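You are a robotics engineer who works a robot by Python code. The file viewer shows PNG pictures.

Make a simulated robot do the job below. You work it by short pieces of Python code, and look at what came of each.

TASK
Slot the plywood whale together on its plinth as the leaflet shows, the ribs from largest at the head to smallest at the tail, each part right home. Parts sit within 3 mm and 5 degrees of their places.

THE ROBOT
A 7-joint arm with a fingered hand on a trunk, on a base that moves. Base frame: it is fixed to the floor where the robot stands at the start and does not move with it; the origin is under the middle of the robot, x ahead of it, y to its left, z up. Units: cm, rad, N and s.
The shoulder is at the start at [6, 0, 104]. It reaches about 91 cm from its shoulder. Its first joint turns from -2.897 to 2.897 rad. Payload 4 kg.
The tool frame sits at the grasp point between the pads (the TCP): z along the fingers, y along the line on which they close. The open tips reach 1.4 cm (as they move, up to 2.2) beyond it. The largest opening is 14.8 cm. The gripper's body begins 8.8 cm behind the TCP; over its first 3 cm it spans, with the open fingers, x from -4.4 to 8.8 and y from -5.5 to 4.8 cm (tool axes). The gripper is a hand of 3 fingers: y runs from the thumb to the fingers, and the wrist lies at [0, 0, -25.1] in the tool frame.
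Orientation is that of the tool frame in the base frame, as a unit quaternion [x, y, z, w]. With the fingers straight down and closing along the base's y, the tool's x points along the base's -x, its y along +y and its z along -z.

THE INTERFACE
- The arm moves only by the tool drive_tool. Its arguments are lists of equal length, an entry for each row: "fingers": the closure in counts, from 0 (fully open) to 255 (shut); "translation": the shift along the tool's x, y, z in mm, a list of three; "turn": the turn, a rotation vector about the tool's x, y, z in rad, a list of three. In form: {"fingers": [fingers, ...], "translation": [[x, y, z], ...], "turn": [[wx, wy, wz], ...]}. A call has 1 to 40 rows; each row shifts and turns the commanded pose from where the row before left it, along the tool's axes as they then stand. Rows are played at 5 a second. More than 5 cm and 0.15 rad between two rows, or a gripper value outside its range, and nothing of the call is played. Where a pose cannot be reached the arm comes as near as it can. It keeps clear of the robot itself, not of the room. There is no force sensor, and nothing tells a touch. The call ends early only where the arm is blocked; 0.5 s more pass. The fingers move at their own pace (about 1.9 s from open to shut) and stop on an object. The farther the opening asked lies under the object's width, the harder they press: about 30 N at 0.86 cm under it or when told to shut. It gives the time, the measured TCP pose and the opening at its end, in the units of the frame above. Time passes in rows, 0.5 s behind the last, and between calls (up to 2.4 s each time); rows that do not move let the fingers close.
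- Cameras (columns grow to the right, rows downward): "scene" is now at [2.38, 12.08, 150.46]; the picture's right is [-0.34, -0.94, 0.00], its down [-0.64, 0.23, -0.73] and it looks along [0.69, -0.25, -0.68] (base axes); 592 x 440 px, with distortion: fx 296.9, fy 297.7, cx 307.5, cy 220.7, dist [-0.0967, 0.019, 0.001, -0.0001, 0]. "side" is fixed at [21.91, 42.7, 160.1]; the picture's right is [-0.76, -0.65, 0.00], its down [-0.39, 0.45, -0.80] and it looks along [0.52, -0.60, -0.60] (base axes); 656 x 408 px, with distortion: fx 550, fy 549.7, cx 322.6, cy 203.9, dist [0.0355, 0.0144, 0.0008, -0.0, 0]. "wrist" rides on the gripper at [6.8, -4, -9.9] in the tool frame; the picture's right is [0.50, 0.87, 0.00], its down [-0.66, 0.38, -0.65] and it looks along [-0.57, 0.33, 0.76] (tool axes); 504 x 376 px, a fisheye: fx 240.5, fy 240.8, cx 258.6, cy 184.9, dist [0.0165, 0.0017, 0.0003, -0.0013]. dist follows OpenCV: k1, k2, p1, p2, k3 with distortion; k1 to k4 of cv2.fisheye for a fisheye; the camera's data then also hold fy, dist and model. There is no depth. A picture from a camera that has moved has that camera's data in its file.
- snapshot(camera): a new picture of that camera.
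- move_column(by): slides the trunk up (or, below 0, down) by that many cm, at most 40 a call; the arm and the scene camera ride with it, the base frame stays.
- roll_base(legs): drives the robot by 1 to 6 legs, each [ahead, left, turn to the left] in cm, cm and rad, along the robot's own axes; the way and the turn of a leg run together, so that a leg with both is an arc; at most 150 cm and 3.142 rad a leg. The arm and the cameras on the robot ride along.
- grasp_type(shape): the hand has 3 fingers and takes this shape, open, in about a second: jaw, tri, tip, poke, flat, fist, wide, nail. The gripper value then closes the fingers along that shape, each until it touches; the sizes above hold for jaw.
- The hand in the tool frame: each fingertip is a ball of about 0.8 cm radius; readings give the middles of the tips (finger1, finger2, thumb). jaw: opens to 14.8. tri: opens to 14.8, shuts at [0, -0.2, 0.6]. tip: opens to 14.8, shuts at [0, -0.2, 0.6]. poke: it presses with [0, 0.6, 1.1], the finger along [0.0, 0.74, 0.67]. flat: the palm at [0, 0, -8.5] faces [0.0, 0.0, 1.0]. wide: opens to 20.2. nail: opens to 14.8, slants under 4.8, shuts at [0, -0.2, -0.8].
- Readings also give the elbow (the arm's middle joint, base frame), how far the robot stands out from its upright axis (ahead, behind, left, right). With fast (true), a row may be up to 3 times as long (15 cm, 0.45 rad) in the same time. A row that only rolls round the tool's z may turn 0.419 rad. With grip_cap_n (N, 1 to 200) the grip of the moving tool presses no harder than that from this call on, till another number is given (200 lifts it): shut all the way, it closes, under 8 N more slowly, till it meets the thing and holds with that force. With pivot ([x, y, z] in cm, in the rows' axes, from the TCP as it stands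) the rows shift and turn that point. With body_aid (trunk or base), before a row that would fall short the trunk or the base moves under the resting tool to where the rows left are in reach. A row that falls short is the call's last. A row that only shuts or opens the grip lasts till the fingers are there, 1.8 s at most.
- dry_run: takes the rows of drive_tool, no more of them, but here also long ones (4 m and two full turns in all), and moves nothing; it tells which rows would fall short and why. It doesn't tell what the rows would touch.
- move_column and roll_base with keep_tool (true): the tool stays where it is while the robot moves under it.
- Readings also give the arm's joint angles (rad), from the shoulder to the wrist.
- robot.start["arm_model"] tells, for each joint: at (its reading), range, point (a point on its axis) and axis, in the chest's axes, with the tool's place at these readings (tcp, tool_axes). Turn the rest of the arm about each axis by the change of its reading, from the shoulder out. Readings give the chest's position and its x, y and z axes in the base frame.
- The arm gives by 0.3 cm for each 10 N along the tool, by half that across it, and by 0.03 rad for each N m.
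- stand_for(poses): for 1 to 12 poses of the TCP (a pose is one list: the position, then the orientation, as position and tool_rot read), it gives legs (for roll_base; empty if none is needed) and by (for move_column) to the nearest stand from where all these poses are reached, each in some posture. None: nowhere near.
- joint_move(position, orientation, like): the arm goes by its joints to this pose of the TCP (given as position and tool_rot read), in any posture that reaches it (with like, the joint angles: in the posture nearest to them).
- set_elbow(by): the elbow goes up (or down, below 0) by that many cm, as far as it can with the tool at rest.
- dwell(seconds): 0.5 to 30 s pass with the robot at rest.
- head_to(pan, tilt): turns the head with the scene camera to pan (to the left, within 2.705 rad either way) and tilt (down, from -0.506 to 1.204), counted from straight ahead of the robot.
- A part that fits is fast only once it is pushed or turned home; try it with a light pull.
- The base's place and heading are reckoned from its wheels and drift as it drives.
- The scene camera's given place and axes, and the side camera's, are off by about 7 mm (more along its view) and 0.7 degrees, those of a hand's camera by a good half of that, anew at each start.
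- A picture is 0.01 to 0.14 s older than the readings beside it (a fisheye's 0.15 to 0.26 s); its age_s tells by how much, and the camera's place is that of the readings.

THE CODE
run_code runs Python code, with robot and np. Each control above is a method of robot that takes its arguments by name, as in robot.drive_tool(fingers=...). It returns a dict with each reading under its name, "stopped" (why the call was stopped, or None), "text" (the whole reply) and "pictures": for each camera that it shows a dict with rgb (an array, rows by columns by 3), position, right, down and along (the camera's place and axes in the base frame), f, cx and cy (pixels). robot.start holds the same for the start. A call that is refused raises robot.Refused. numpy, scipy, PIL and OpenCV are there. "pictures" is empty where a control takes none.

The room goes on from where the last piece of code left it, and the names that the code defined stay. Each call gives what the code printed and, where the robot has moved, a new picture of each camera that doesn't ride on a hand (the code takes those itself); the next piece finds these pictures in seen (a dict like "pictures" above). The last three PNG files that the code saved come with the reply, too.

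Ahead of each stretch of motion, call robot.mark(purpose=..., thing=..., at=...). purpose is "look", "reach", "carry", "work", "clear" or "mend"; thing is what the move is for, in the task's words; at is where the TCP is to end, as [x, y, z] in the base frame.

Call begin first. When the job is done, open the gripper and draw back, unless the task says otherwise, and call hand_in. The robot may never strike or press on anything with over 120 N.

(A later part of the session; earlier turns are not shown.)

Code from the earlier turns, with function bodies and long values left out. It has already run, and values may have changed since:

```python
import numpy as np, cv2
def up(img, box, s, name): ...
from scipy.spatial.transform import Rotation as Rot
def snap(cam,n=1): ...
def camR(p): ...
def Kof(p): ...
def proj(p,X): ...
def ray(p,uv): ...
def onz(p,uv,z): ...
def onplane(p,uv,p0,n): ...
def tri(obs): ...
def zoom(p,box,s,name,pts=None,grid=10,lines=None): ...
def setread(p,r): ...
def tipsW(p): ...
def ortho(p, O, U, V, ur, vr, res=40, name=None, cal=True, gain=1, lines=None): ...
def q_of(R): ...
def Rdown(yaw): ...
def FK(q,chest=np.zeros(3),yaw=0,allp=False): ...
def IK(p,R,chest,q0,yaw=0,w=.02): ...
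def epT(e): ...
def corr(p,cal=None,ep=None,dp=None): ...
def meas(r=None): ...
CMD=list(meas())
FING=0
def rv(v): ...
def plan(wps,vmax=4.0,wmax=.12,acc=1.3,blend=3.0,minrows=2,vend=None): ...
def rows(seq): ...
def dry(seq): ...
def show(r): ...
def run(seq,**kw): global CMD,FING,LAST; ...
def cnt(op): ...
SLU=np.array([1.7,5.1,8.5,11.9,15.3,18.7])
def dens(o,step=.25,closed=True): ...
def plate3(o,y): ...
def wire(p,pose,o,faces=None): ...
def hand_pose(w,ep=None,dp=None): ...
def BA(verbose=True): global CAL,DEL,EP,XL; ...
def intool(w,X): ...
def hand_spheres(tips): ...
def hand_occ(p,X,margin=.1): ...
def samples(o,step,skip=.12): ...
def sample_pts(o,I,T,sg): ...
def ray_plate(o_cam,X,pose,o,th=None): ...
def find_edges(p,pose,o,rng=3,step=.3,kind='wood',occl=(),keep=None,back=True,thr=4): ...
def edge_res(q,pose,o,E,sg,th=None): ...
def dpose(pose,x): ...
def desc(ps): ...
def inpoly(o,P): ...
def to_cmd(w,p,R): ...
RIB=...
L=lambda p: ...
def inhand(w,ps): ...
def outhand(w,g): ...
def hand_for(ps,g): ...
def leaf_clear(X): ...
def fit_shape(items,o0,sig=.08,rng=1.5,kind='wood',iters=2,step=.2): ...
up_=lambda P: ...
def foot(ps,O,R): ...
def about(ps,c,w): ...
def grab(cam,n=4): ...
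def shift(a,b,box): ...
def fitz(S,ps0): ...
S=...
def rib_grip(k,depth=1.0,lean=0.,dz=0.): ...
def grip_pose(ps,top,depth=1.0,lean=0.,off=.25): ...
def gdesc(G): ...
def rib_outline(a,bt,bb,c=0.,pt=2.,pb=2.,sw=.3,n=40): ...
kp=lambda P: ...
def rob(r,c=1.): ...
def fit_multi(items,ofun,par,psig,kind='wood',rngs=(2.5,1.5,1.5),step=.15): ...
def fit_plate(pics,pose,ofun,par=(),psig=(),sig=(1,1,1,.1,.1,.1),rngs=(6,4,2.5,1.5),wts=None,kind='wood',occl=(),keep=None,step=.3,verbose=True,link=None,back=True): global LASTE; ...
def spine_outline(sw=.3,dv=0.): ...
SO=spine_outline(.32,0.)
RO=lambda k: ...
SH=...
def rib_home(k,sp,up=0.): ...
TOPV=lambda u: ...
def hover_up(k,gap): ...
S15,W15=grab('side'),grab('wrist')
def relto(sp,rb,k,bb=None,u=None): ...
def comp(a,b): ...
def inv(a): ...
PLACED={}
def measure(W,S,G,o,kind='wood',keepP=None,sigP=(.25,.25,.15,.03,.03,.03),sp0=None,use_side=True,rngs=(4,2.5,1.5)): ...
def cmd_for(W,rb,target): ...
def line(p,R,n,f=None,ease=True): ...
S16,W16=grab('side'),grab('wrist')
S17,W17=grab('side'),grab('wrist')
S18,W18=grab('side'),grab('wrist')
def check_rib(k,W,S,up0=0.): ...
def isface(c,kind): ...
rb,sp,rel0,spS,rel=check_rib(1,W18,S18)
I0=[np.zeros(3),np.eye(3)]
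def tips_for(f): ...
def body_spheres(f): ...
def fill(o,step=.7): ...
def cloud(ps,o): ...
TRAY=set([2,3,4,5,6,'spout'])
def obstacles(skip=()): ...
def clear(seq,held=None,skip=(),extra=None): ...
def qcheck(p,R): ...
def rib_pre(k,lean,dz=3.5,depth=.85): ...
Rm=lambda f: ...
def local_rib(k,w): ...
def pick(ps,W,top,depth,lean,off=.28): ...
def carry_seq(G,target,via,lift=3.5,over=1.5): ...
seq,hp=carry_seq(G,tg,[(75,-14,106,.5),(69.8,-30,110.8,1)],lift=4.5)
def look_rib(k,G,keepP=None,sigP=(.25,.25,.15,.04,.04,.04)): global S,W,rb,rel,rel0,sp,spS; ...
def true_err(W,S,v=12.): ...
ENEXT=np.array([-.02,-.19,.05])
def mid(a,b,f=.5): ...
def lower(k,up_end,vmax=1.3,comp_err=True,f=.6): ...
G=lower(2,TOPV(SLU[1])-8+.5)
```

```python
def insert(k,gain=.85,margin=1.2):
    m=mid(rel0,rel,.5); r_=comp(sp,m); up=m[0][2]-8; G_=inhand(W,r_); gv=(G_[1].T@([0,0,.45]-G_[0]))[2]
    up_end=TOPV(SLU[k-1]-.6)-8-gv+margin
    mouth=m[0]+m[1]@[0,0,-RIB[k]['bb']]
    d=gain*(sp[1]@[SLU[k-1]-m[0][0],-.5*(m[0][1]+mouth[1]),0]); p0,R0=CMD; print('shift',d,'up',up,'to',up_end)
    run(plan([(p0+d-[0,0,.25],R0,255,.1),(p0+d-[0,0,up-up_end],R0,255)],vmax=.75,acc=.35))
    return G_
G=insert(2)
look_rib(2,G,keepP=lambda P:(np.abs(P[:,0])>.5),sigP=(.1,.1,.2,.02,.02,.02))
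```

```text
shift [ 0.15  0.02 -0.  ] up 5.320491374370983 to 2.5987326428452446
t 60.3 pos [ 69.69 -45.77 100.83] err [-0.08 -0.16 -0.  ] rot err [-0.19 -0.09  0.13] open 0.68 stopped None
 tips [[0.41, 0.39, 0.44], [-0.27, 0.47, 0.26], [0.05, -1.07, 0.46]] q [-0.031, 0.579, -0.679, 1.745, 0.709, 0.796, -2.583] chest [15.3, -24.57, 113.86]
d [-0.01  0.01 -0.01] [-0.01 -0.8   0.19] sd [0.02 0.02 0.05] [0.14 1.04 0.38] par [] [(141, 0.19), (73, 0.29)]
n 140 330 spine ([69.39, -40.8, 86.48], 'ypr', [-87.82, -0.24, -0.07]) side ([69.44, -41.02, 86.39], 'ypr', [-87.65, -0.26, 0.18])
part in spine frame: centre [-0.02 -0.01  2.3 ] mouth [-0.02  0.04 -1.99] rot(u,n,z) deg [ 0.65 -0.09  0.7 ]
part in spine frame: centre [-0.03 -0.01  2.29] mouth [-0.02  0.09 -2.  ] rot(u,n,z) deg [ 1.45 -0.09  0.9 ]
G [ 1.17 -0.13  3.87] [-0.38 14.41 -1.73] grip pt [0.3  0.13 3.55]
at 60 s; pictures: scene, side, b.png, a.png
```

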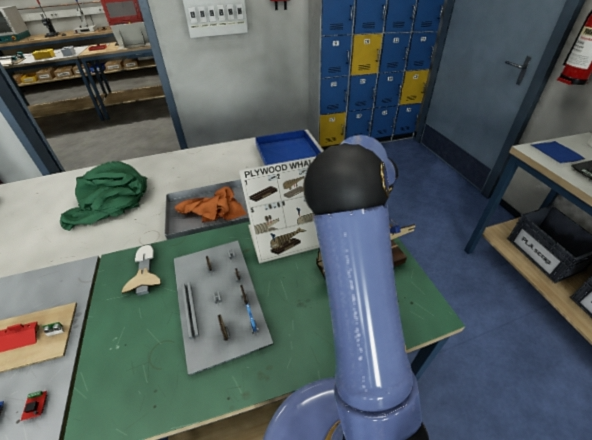

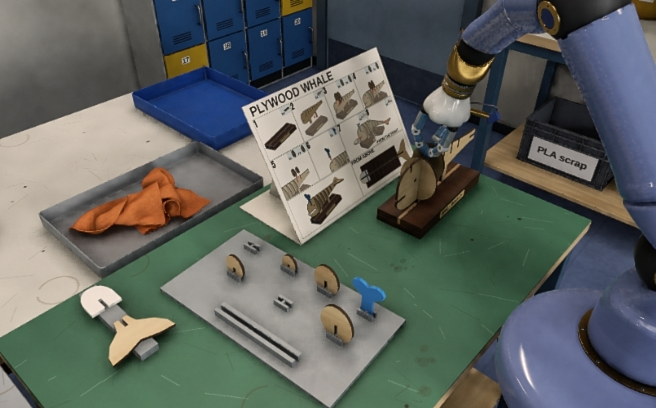

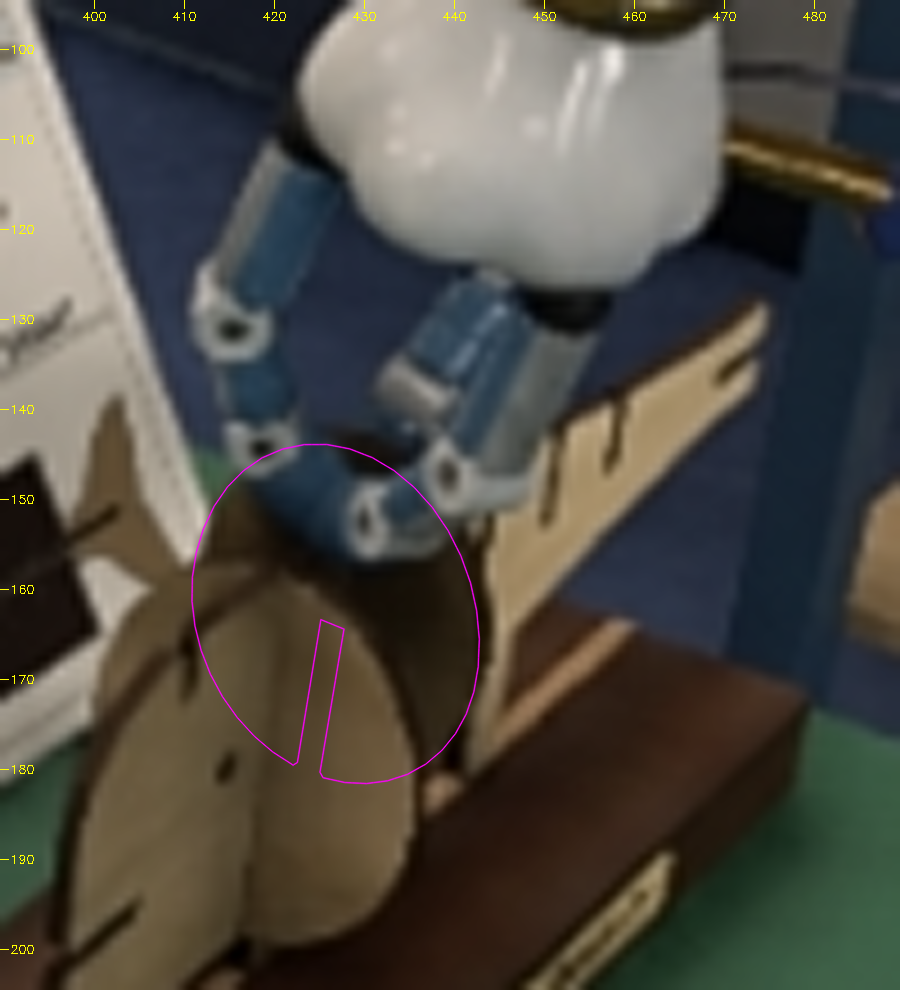

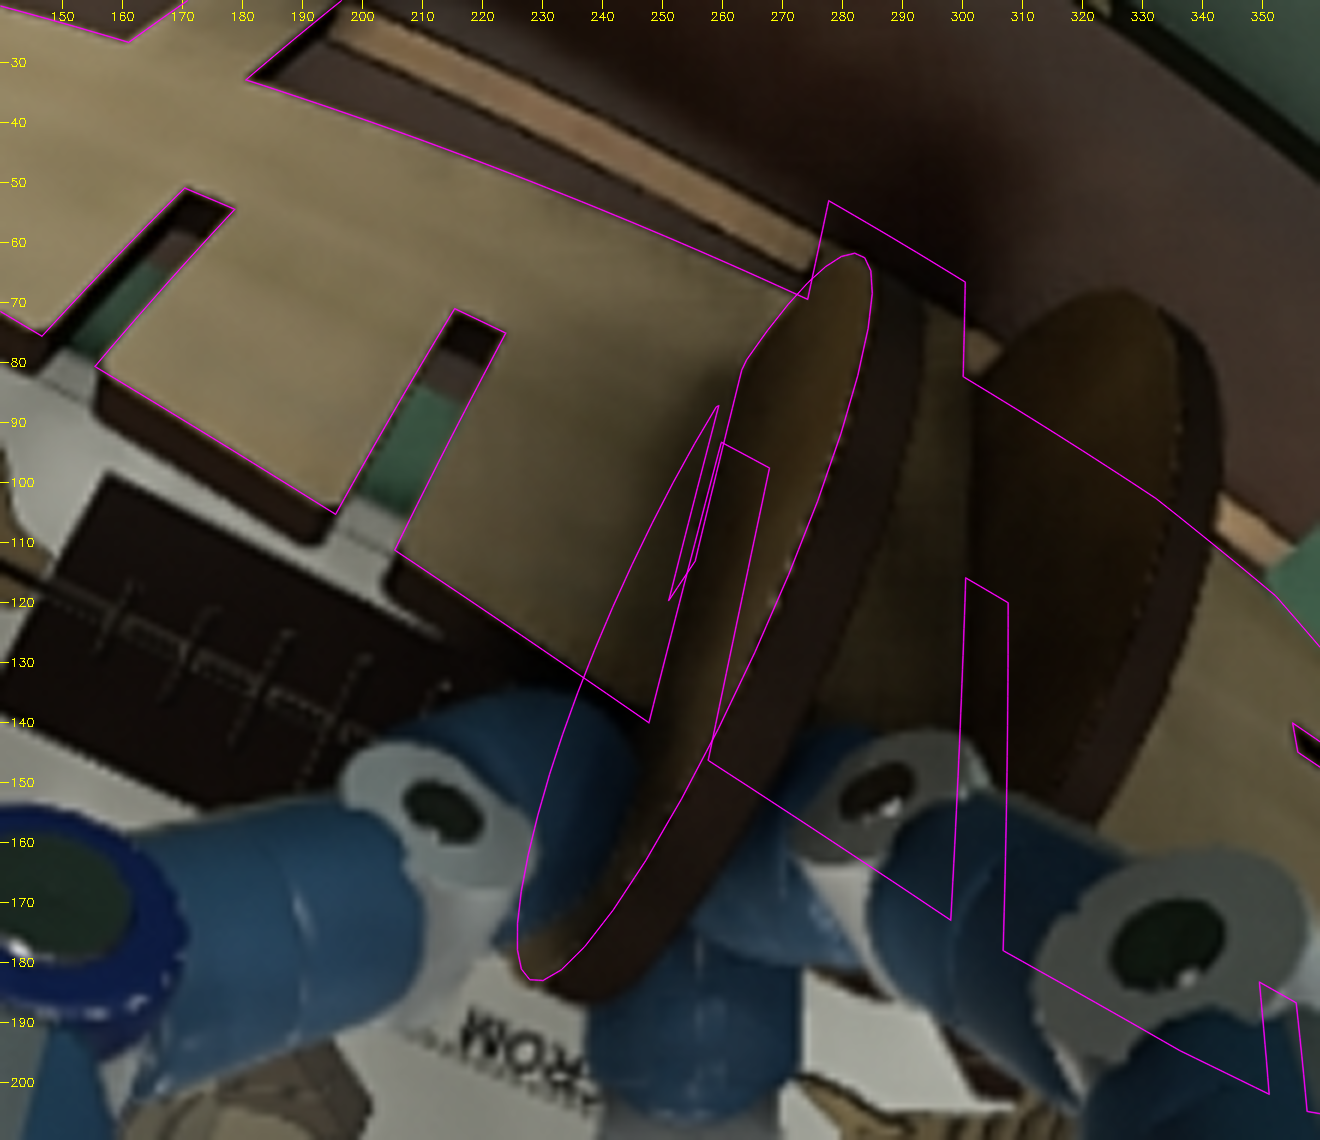

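```python
def release(k,name):
    global S,W,rb,sp,rel,spS,rel0
    robot.mark(purpose='clear',thing=name,at=(CMD[0]+[0,0,.5]).tolist())
    p0,R0=CMD
    run([(p0+[0,0,.1],R0,cnt(2.0)),(p0+[0,0,.6],R0,cnt(3))])
    S,W=grab('side'),grab('wrist')
    rb,sp,rel0,spS,rel=check_rib(k,W,S); relto(sp,rb,k)
    zoom(W,(160,30,360,200),6,'c.png',lines=wire(W,rib_home(k,sp),RO(k)))
    ok=abs(rel[0][2]-8)<.25
    if ok: PLACED[k]=(rib_home(k,I0),RO(k))
    return ok
def reach_seq(g,Rg,via,f=cnt(3.8),up=2.5):
    p0,R0=CMD; Rm=lambda t:rv(t*Rot.from_matrix(Rg@R0.T).as_rotvec())@R0
    return plan([(p0+[0,1.0,up],R0,f,2)]+[(np.array(v[:3],float),Rm(v[3]),f,8) for v in via]+[(g+[0,-1.5,1.5],Rg,f,2),(g,Rg,f)],vmax=4)
ok=release(2,'second rib'); print(ok)
g,Rg=rib_pre(3,0,depth=.85)
seq=reach_seq(g,Rg,[(66,-30,105,.5)],up=3); dry(seq); clear(seq)
```

```text
t 61.2 pos [ 69.67 -45.67 101.24] err [-0.1  -0.06 -0.19] rot err [-0.3  -0.1   0.11] open 1.75 stopped None
 tips [[0.85, 0.67, 0.37], [-0.61, 0.65, 0.35], [-0.01, -1.77, 0.5]] q [-0.037, 0.571, -0.686, 1.74, 0.696, 0.806, -2.573] chest [15.31, -24.57, 113.86]
d [ 0.24  0.01 -0.33] [-0.56  0.6  -0.02] sd [0.05 0.02 0.06] [0.35 1.61 0.45] par [] [(27, 0.67), (70, 0.25)]
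n 38 318 spine ([69.44, -40.73, 86.41], 'ypr', [-87.86, -0.28, -0.04]) side ([69.44, -41.02, 86.39], 'ypr', [-87.64, -0.25, 0.22])
part in spine frame: centre [ 0.06  0.2  -0.02] mouth [-0.01  0.14 -4.31] rot(u,n,z) deg [-0.71  1.01  3.8 ]
True
15 rows: every row is in reach
fingertips at the last pose, as now bent (base frame): [[58.3, -3.5, 96.2], [60.7, -3.4, 96.2], [59.7, -6.4, 96.1]]
clearance (cm,row): {'spine': (0.8, 0), 'placed1': (0.7, 0), 'placed2': (1.3, 0), 'tray3': (2.3, 14), 'trayspout': (3.5, 12)} lowest z 95.2
at 61 s; pictures: scene, side, c.png
```

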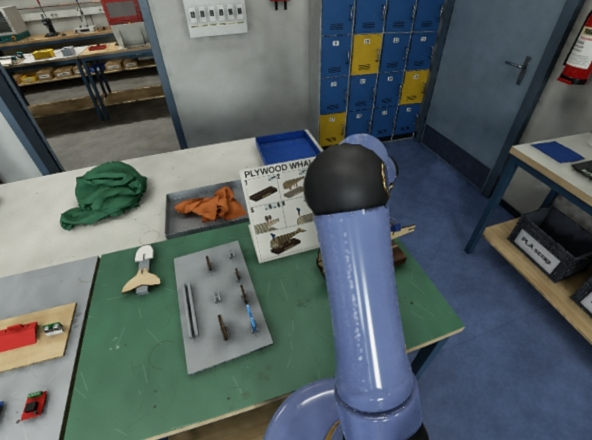

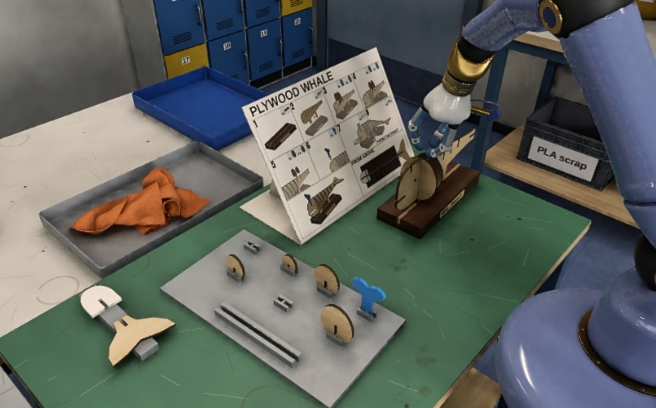

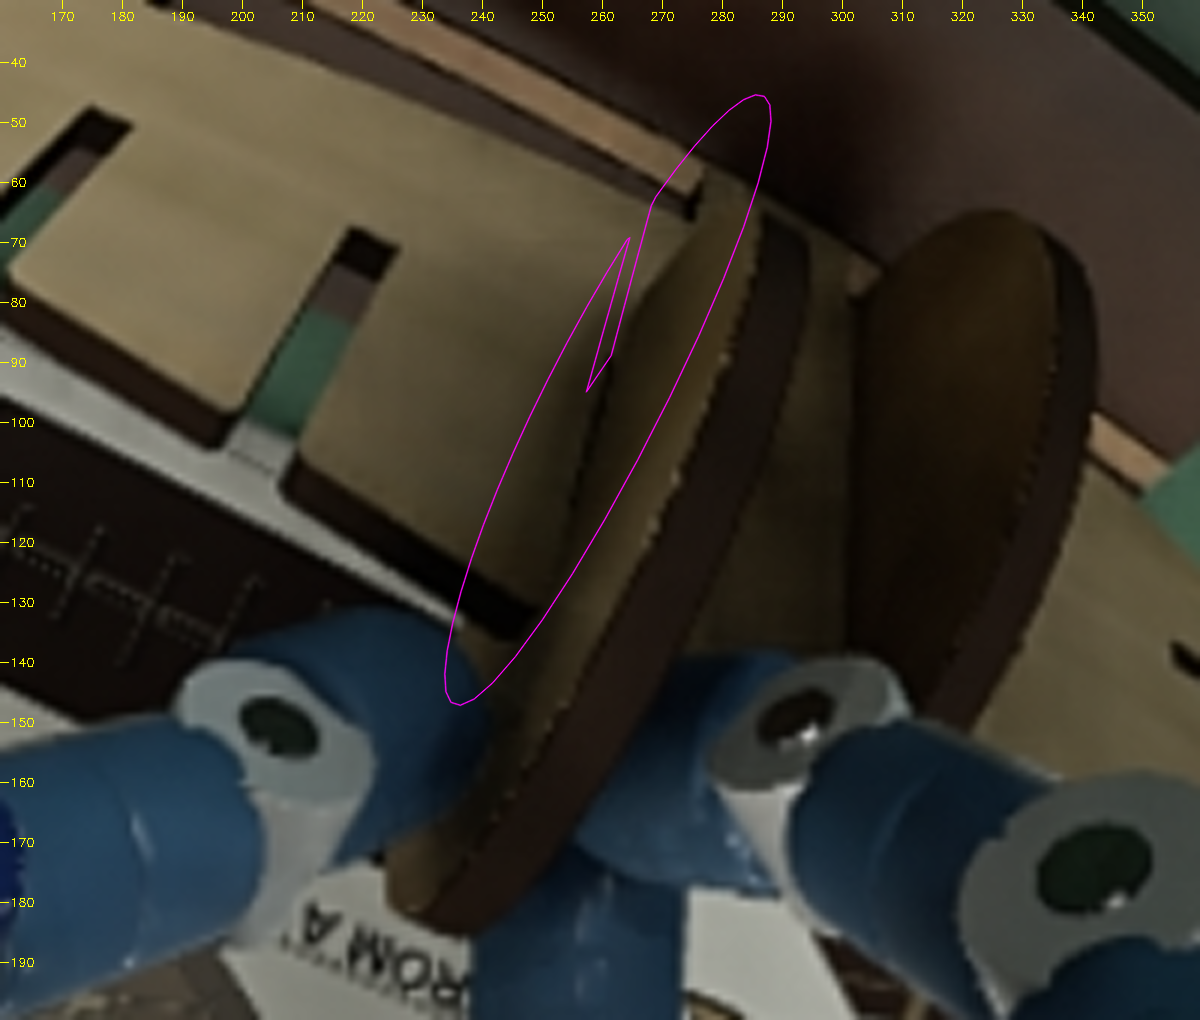

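```python
PLACED.pop(2,None)
S,W=grab('side'),grab('wrist'); W['tips']=tips_for(FING)
rb,sp,rel0,spS,rel=check_rib(2,W,S); relto(sp,rb,2)
zoom(W,(160,30,360,200),6,'c.png',lines=wire(W,rib_home(2,sp),RO(2)))
zoom(S,(390,110,490,210),9,'b.png',lines=wire(S,rib_home(2,spS),RO(2)))
```

```text
d [0.   0.01 0.3 ] [-1.52 -0.52  1.38] sd [0.05 0.02 0.07] [0.37 1.62 0.47] par [] [(49, 0.52), (74, 0.16)]
n 63 320 spine ([69.45, -40.74, 86.39], 'ypr', [-87.87, -0.3, -0.08]) side ([69.43, -41.03, 86.39], 'ypr', [-87.65, -0.26, 0.19])
part in spine frame: centre [-0.23 -0.08  0.16] mouth [-0.07 -0.02 -4.13] rot(u,n,z) deg [ 0.76 -2.12  1.64]
at 61 s; pictures: c.png, b.png
```

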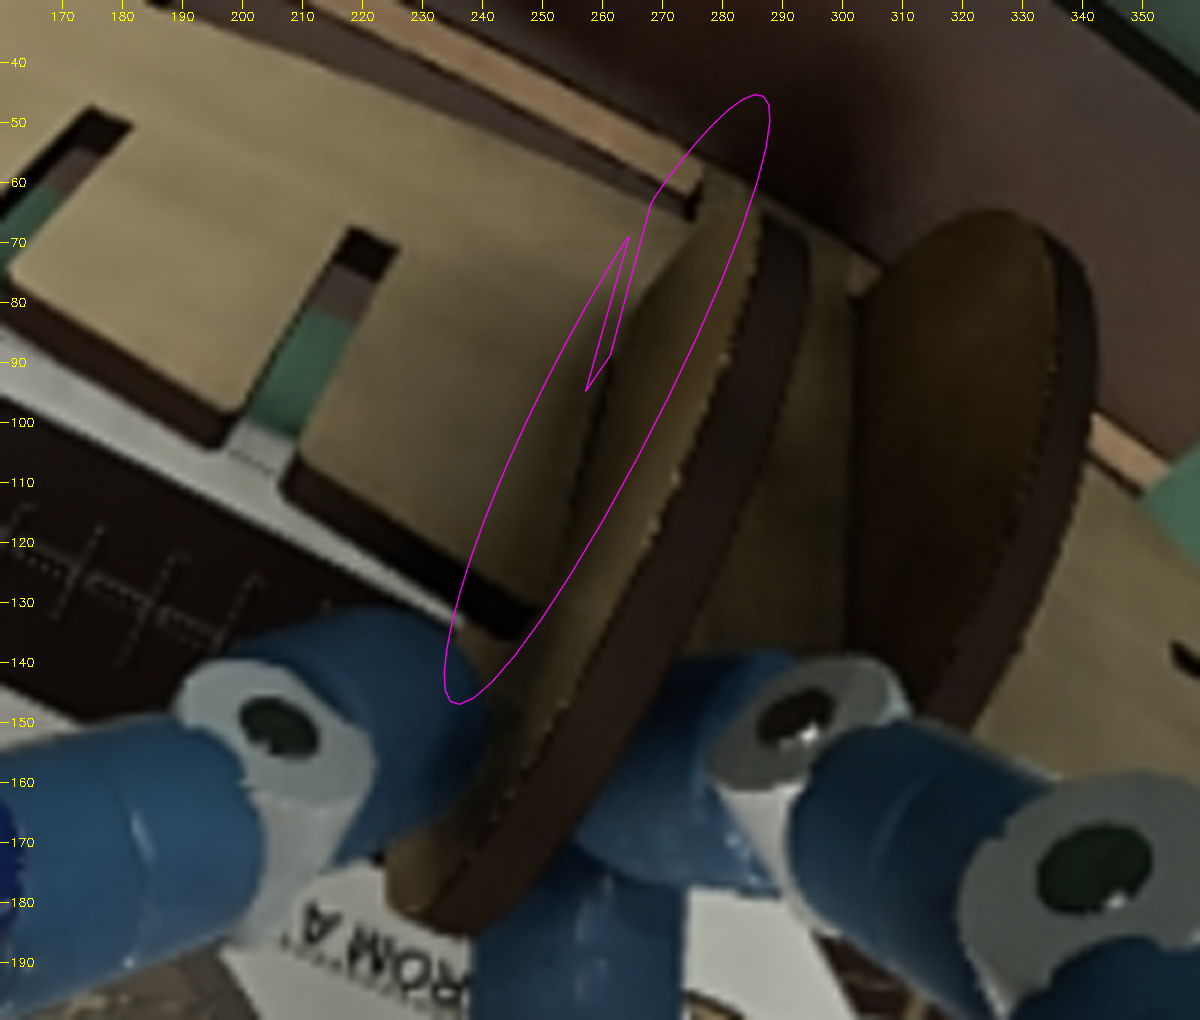

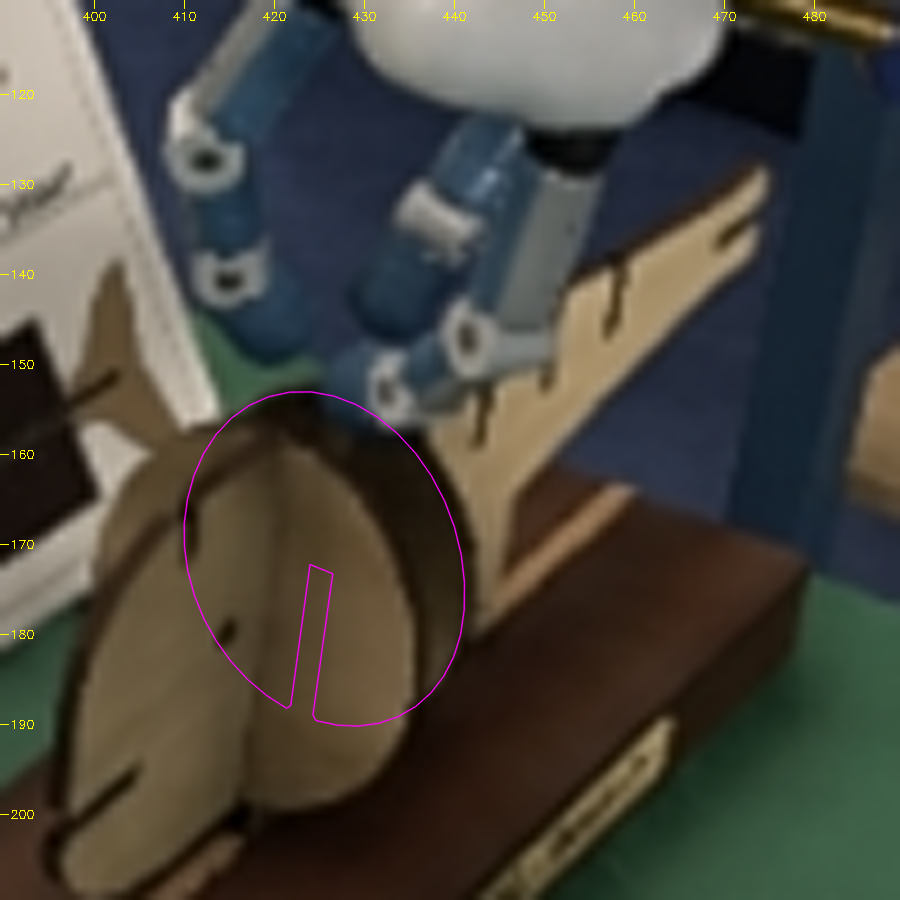

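```python
PLACED[2]=(rib_home(2,I0),RO(2))
_run=run
def run(seq,hold=0,**kw): return _run(list(seq)+[seq[-1]]*hold,**kw)
robot.mark(purpose='reach',thing='third rib',at=(g-[0,0,3.5]).tolist())
run(seq,hold=1)
W=grab('wrist'); S=grab('side')
ps=local_rib(3,W)
zoom(W,(150,30,350,200),7,'a.png',lines=wire(W,ps,RO(3),(1,-1)))
zoom(S,(390,110,490,210),9,'b.png',lines=wire(S,rib_home(2,SH),RO(2))+wire(S,rib_home(1,SH),RO(1)))
```

```text
t 64.9 pos [59.69 -4.3  96.63] err [-0.08 -0.06 -0.02] rot err [0.11 0.12 0.06] open 3.6 stopped None
 tips [[2.35, 1.31, 0.56], [-2.29, 1.25, 0.59], [-0.06, -2.52, 0.6]] q [-1.016, 0.56, -0.681, 1.906, 0.469, 0.841, -1.525] chest [15.3, -24.55, 113.86]
d [ 0.02  0.12 -0.19] [-0.1  -0.14 -0.28] sd [0.02 0.01 0.05] [0.15 0.33 0.14] par [] [(242, 0.14)]
at 65 s; pictures: scene, side, a.png, b.png
```

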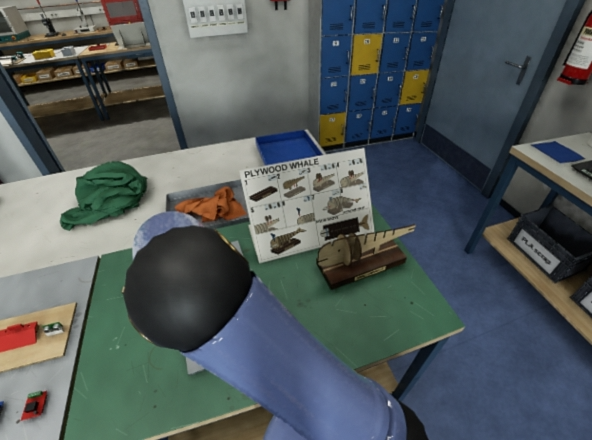

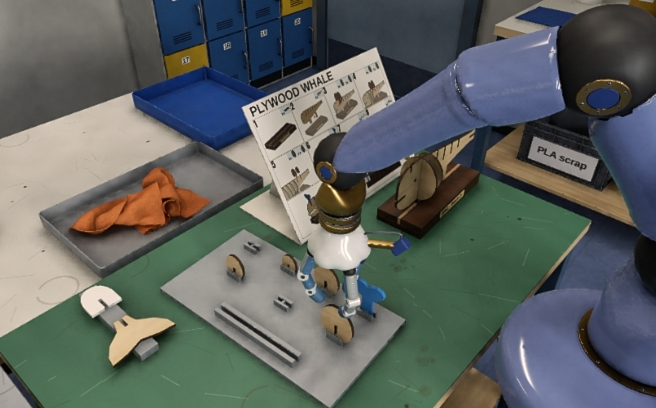

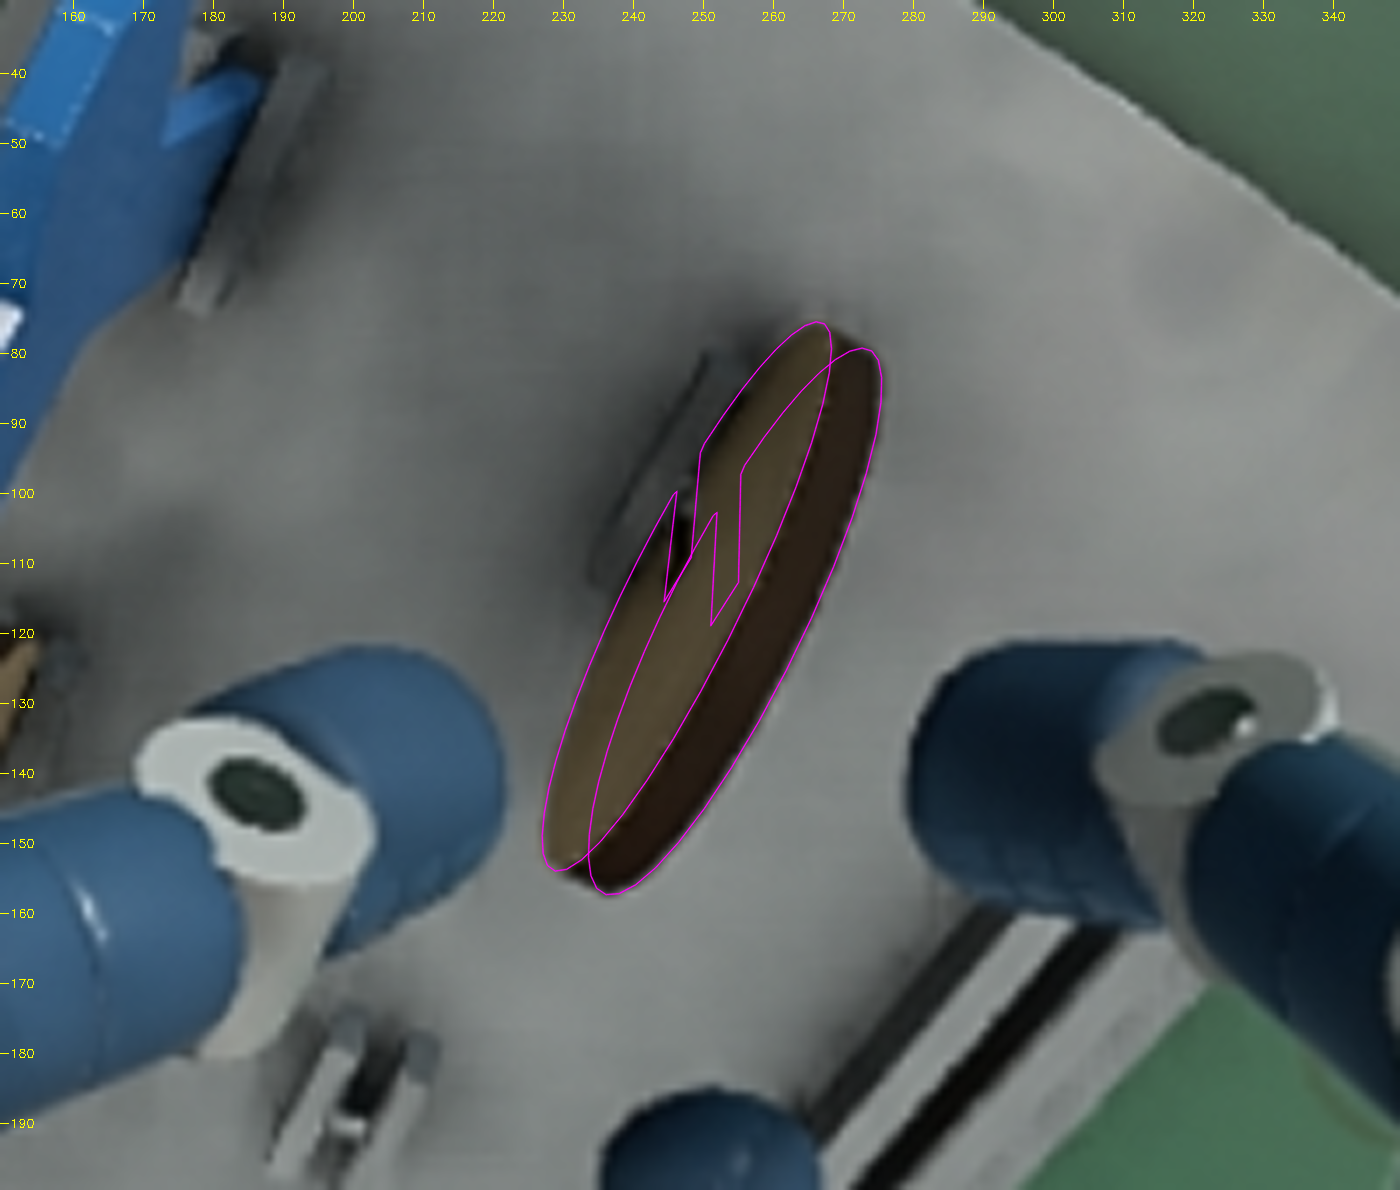

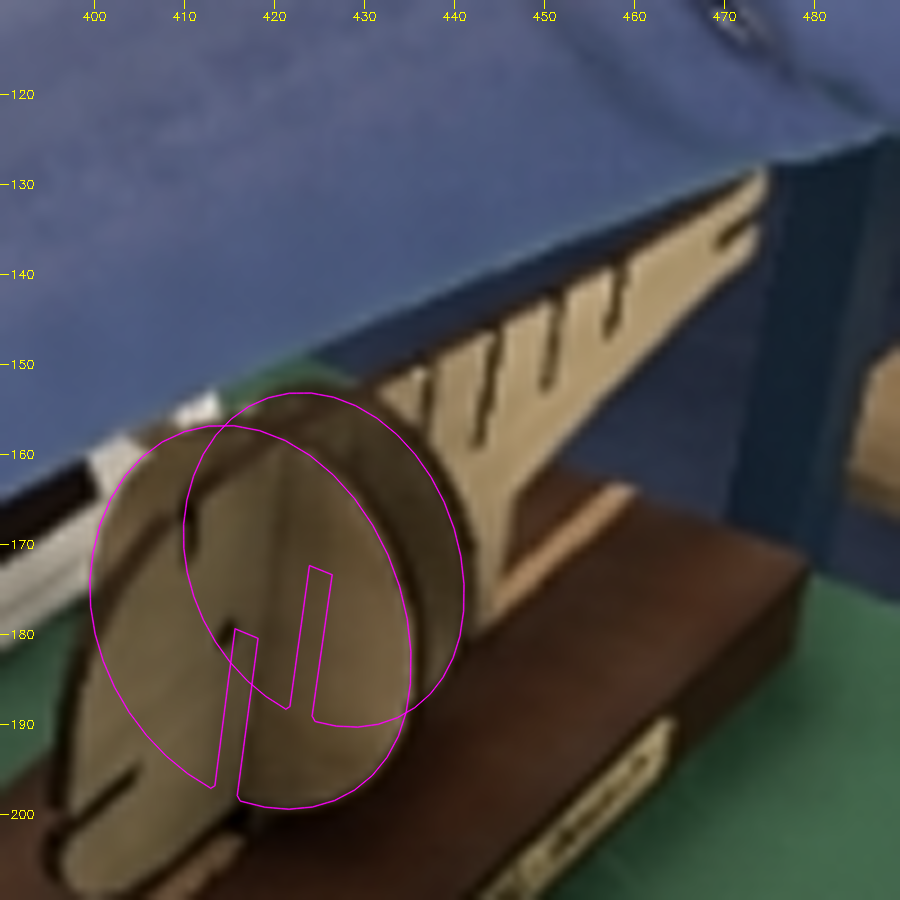

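```python
W_sp=W
DPT=np.array([0,.35,-.05])
G=pick(ps,W,RIB[3]['b'],.8,0); TRAY.discard(3); G[0]=G[0]+[0,0,-.1]
tg=rib_home(3,SH,hover_up(3,.9))
seq,hp=carry_seq(G,tg,[(63,-15,104.5,.5),(68.8,-33,109.3,1)],lift=8.5); print(hp); r=dry(seq); clear(seq,(G,RO(3)))
```

```text
t 67.6 pos [59.8 -4.2 93.1] err [-0.13 -0.22 -0.03] rot err [0.2  0.05 0.32] open 0.73 stopped None
 tips [[0.57, 0.45, 0.66], [-1.01, 0.59, 0.66], [0.03, -1.54, 0.67]] q [-0.993, 0.632, -0.651, 1.92, 0.536, 0.764, -1.574] chest [15.3, -24.55, 113.84]
[ 69.67 -49.13 106.58]
18 rows: every row is in reach
fingertips at the last pose, as now bent (base frame): [[69.0, -48.7, 105.8], [70.6, -48.6, 105.9], [69.7, -50.7, 105.9]]
clearance (cm,row): {'spine': (0.3, 17), 'placed1': (0.9, 13), 'placed2': (1.3, 15), 'tray4': (5.4, 5), 'trayspout': (2.2, 5)} lowest z 85.8
at 68 s; pictures: scene, side
```

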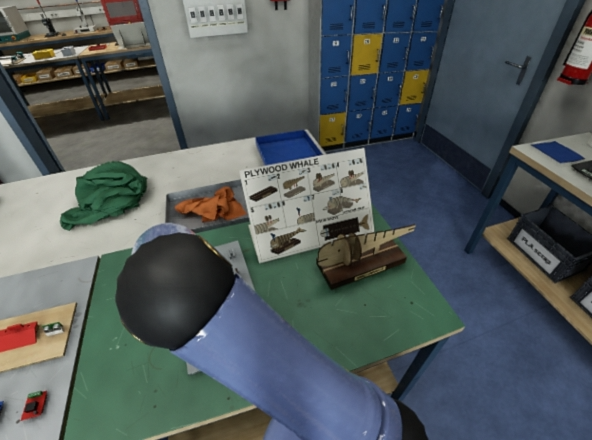

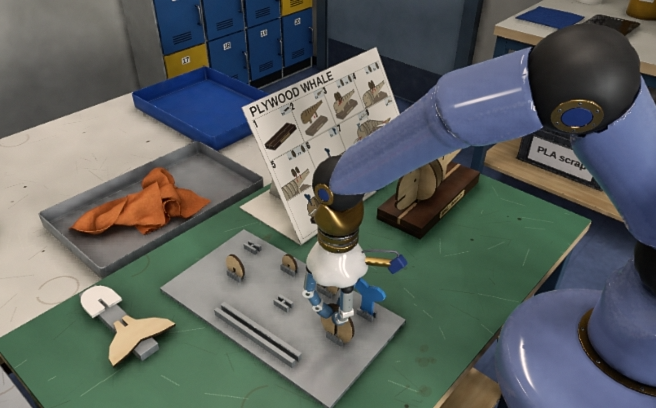

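```python
robot.mark(purpose='carry',thing='third rib',at=(hp-[0,0,6.5]).tolist())
run(seq,hold=1)
look_rib(3,G)
zoom(W,(220,40,380,190),7,'c.png',lines=wire(W,rib_home(2,sp),RO(2))+wire(W,rib_home(1,sp),RO(1)))
```

```text
t 71.6 pos [ 69.72 -49.18 106.66] err [ 0.05 -0.05  0.08] rot err [0.36 0.06 0.48] open 0.6 stopped None
 tips [[0.39, 0.42, 0.55], [-0.48, 0.42, 0.43], [0.02, -1.18, 0.58]] q [0.04, 0.733, -0.752, 1.286, 0.497, 1.302, -2.402] chest [15.32, -24.57, 113.85]
d [ 0.    0.   -0.04] [-0.01  0.3  -0.02] sd [0.02 0.01 0.04] [0.15 0.77 0.25] par [] [(174, 0.21), (203, 0.21)]
n 174 387 spine ([69.36, -40.92, 86.27], 'ypr', [-87.82, -0.21, -0.01]) side ([69.44, -41.02, 86.4], 'ypr', [-87.64, -0.24, 0.21])
part in spine frame: centre [-0.08  0.01  8.77] mouth [-0.13 -0.02  5.08] rot(u,n,z) deg [-0.52  0.72 -0.13]
part in spine frame: centre [-0.08  0.02  8.73] mouth [-0.13 -0.04  5.04] rot(u,n,z) deg [-0.82  0.7  -0.15]
G [-0.02 -0.15  3.65] [-0.45  1.01  0.72] grip pt [-0.08  0.17  3.15]
at 72 s; pictures: scene, side, b.png, a.png, c.png
```

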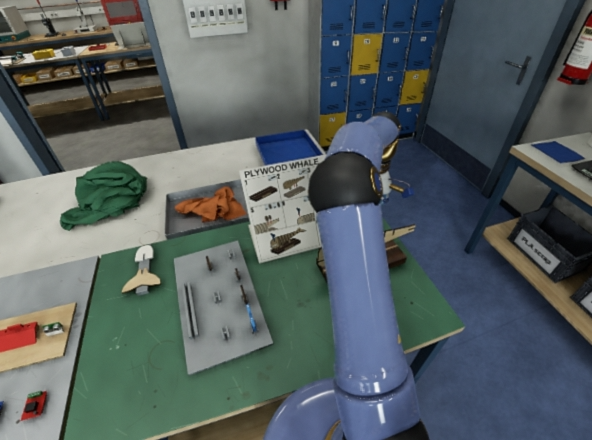

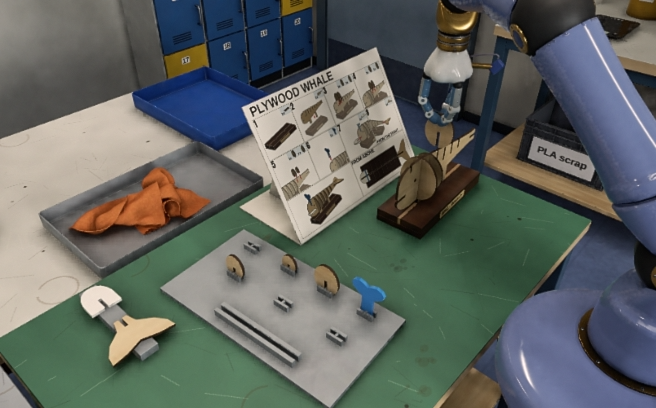

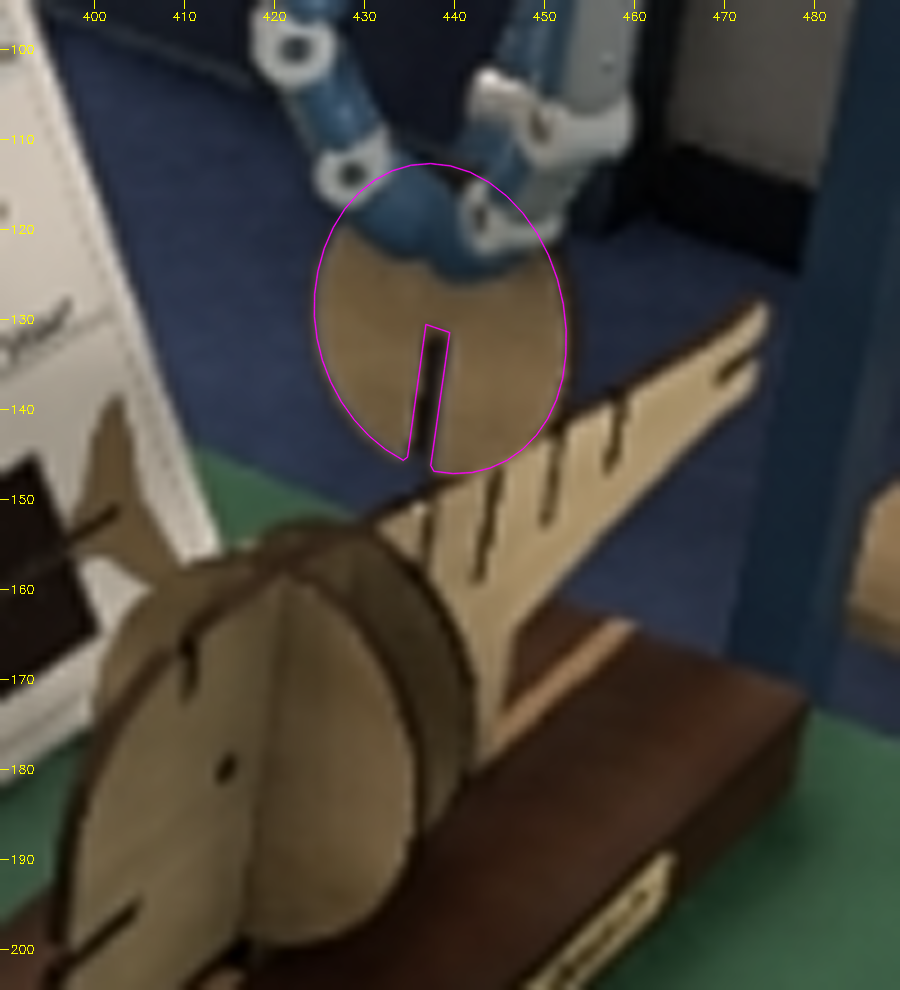

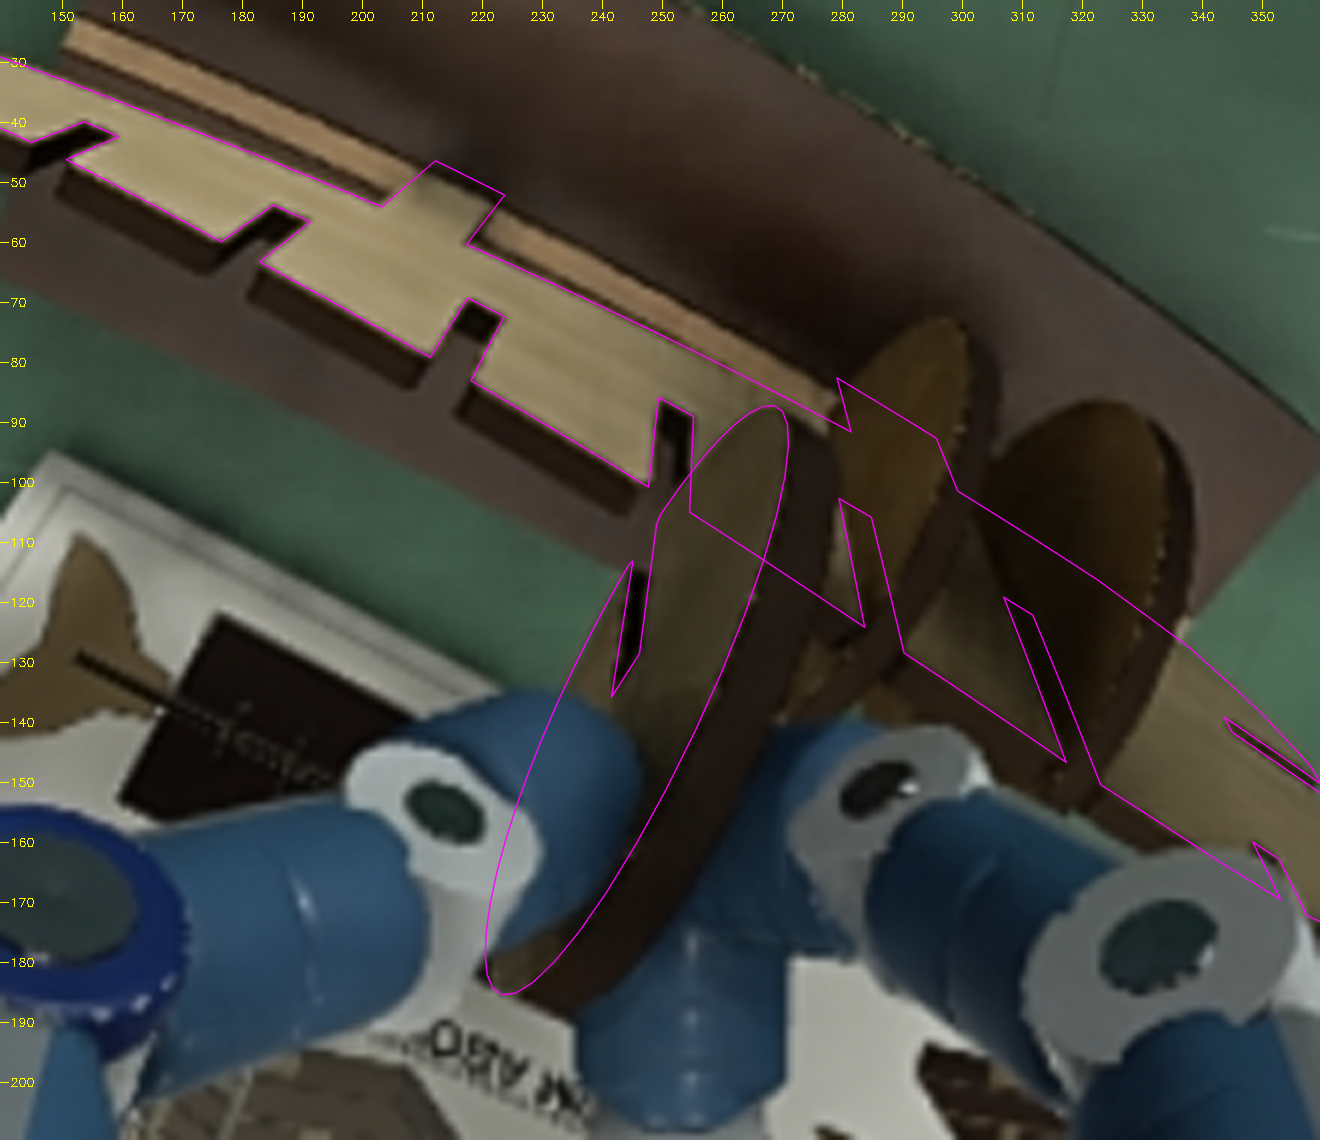

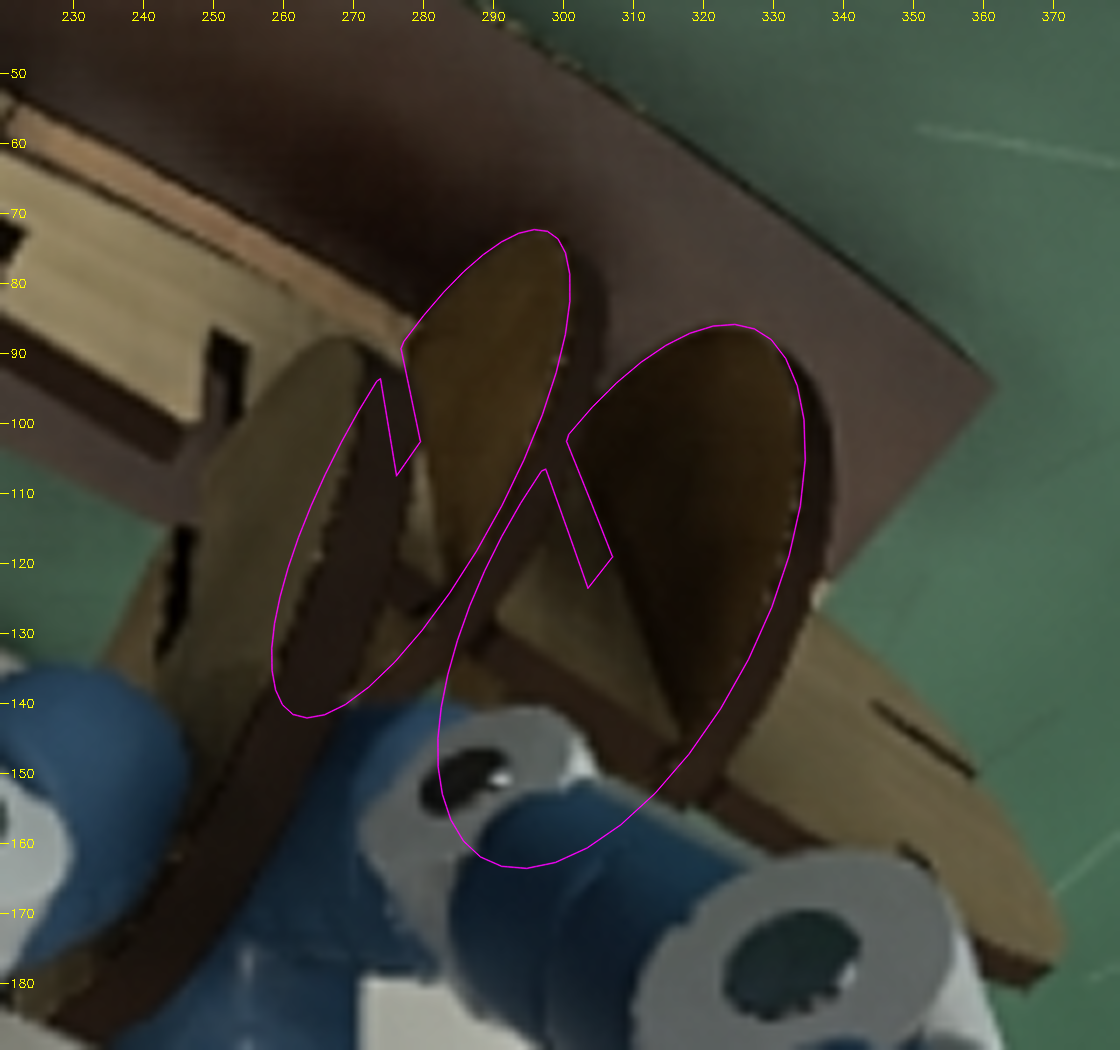

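```python
def lower(k,up_end,vmax=1.3,f=.5):
    m=mid(rel0,rel,f); r_=comp(sp,m); up=m[0][2]-8
    a=cmd_for(W,r_,rib_home(k,sp,up-.5)); b=cmd_for(W,r_,rib_home(k,sp,up_end)); print(a[0]-CMD[0])
    run(plan([(a[0],a[1],255,.3),(b[0],b[1],255)],vmax=vmax,acc=.5),hold=1)
    return inhand(W,r_)
KP=lambda P:(np.abs(P[:,0])>.5)
G=lower(3,TOPV(SLU[2])-8+.5)
look_rib(3,G,keepP=KP,sigP=(.1,.1,.1,.01,.01,.02))
```

```text
[-0.06 -0.04 -0.5 ]
t 73.1 pos [ 69.67 -49.43 102.43] err [ 0.05 -0.24  0.06] rot err [ 0.26  0.05 -0.12] open 0.6 stopped None
 tips [[0.39, 0.42, 0.55], [-0.48, 0.42, 0.43], [0.02, -1.18, 0.58]] q [0.026, 0.766, -0.745, 1.379, 0.534, 1.18, -2.431] chest [15.32, -24.57, 113.88]
d [ 0.    0.01 -0.02] [0.01 0.21 0.05] sd [0.02 0.02 0.05] [0.16 1.3  0.34] par [] [(112, 0.15), (93, 0.14)]
n 116 294 spine ([69.45, -40.88, 86.33], 'ypr', [-87.87, -0.2, -0.04]) side ([69.44, -41.03, 86.4], 'ypr', [-87.64, -0.26, 0.18])
part in spine frame: centre [ 0.12 -0.07  4.46] mouth [ 0.12 -0.06  0.77] rot(u,n,z) deg [ 0.04 -0.04 -0.34]
part in spine frame: centre [ 0.11 -0.06  4.44] mouth [ 0.11 -0.08  0.75] rot(u,n,z) deg [-0.17 -0.03 -0.29]
G [-0.02 -0.14  3.64] [-0.4   1.07  0.51] grip pt [-0.08  0.16  3.14]
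at 73 s; pictures: scene, side, b.png, a.png
```

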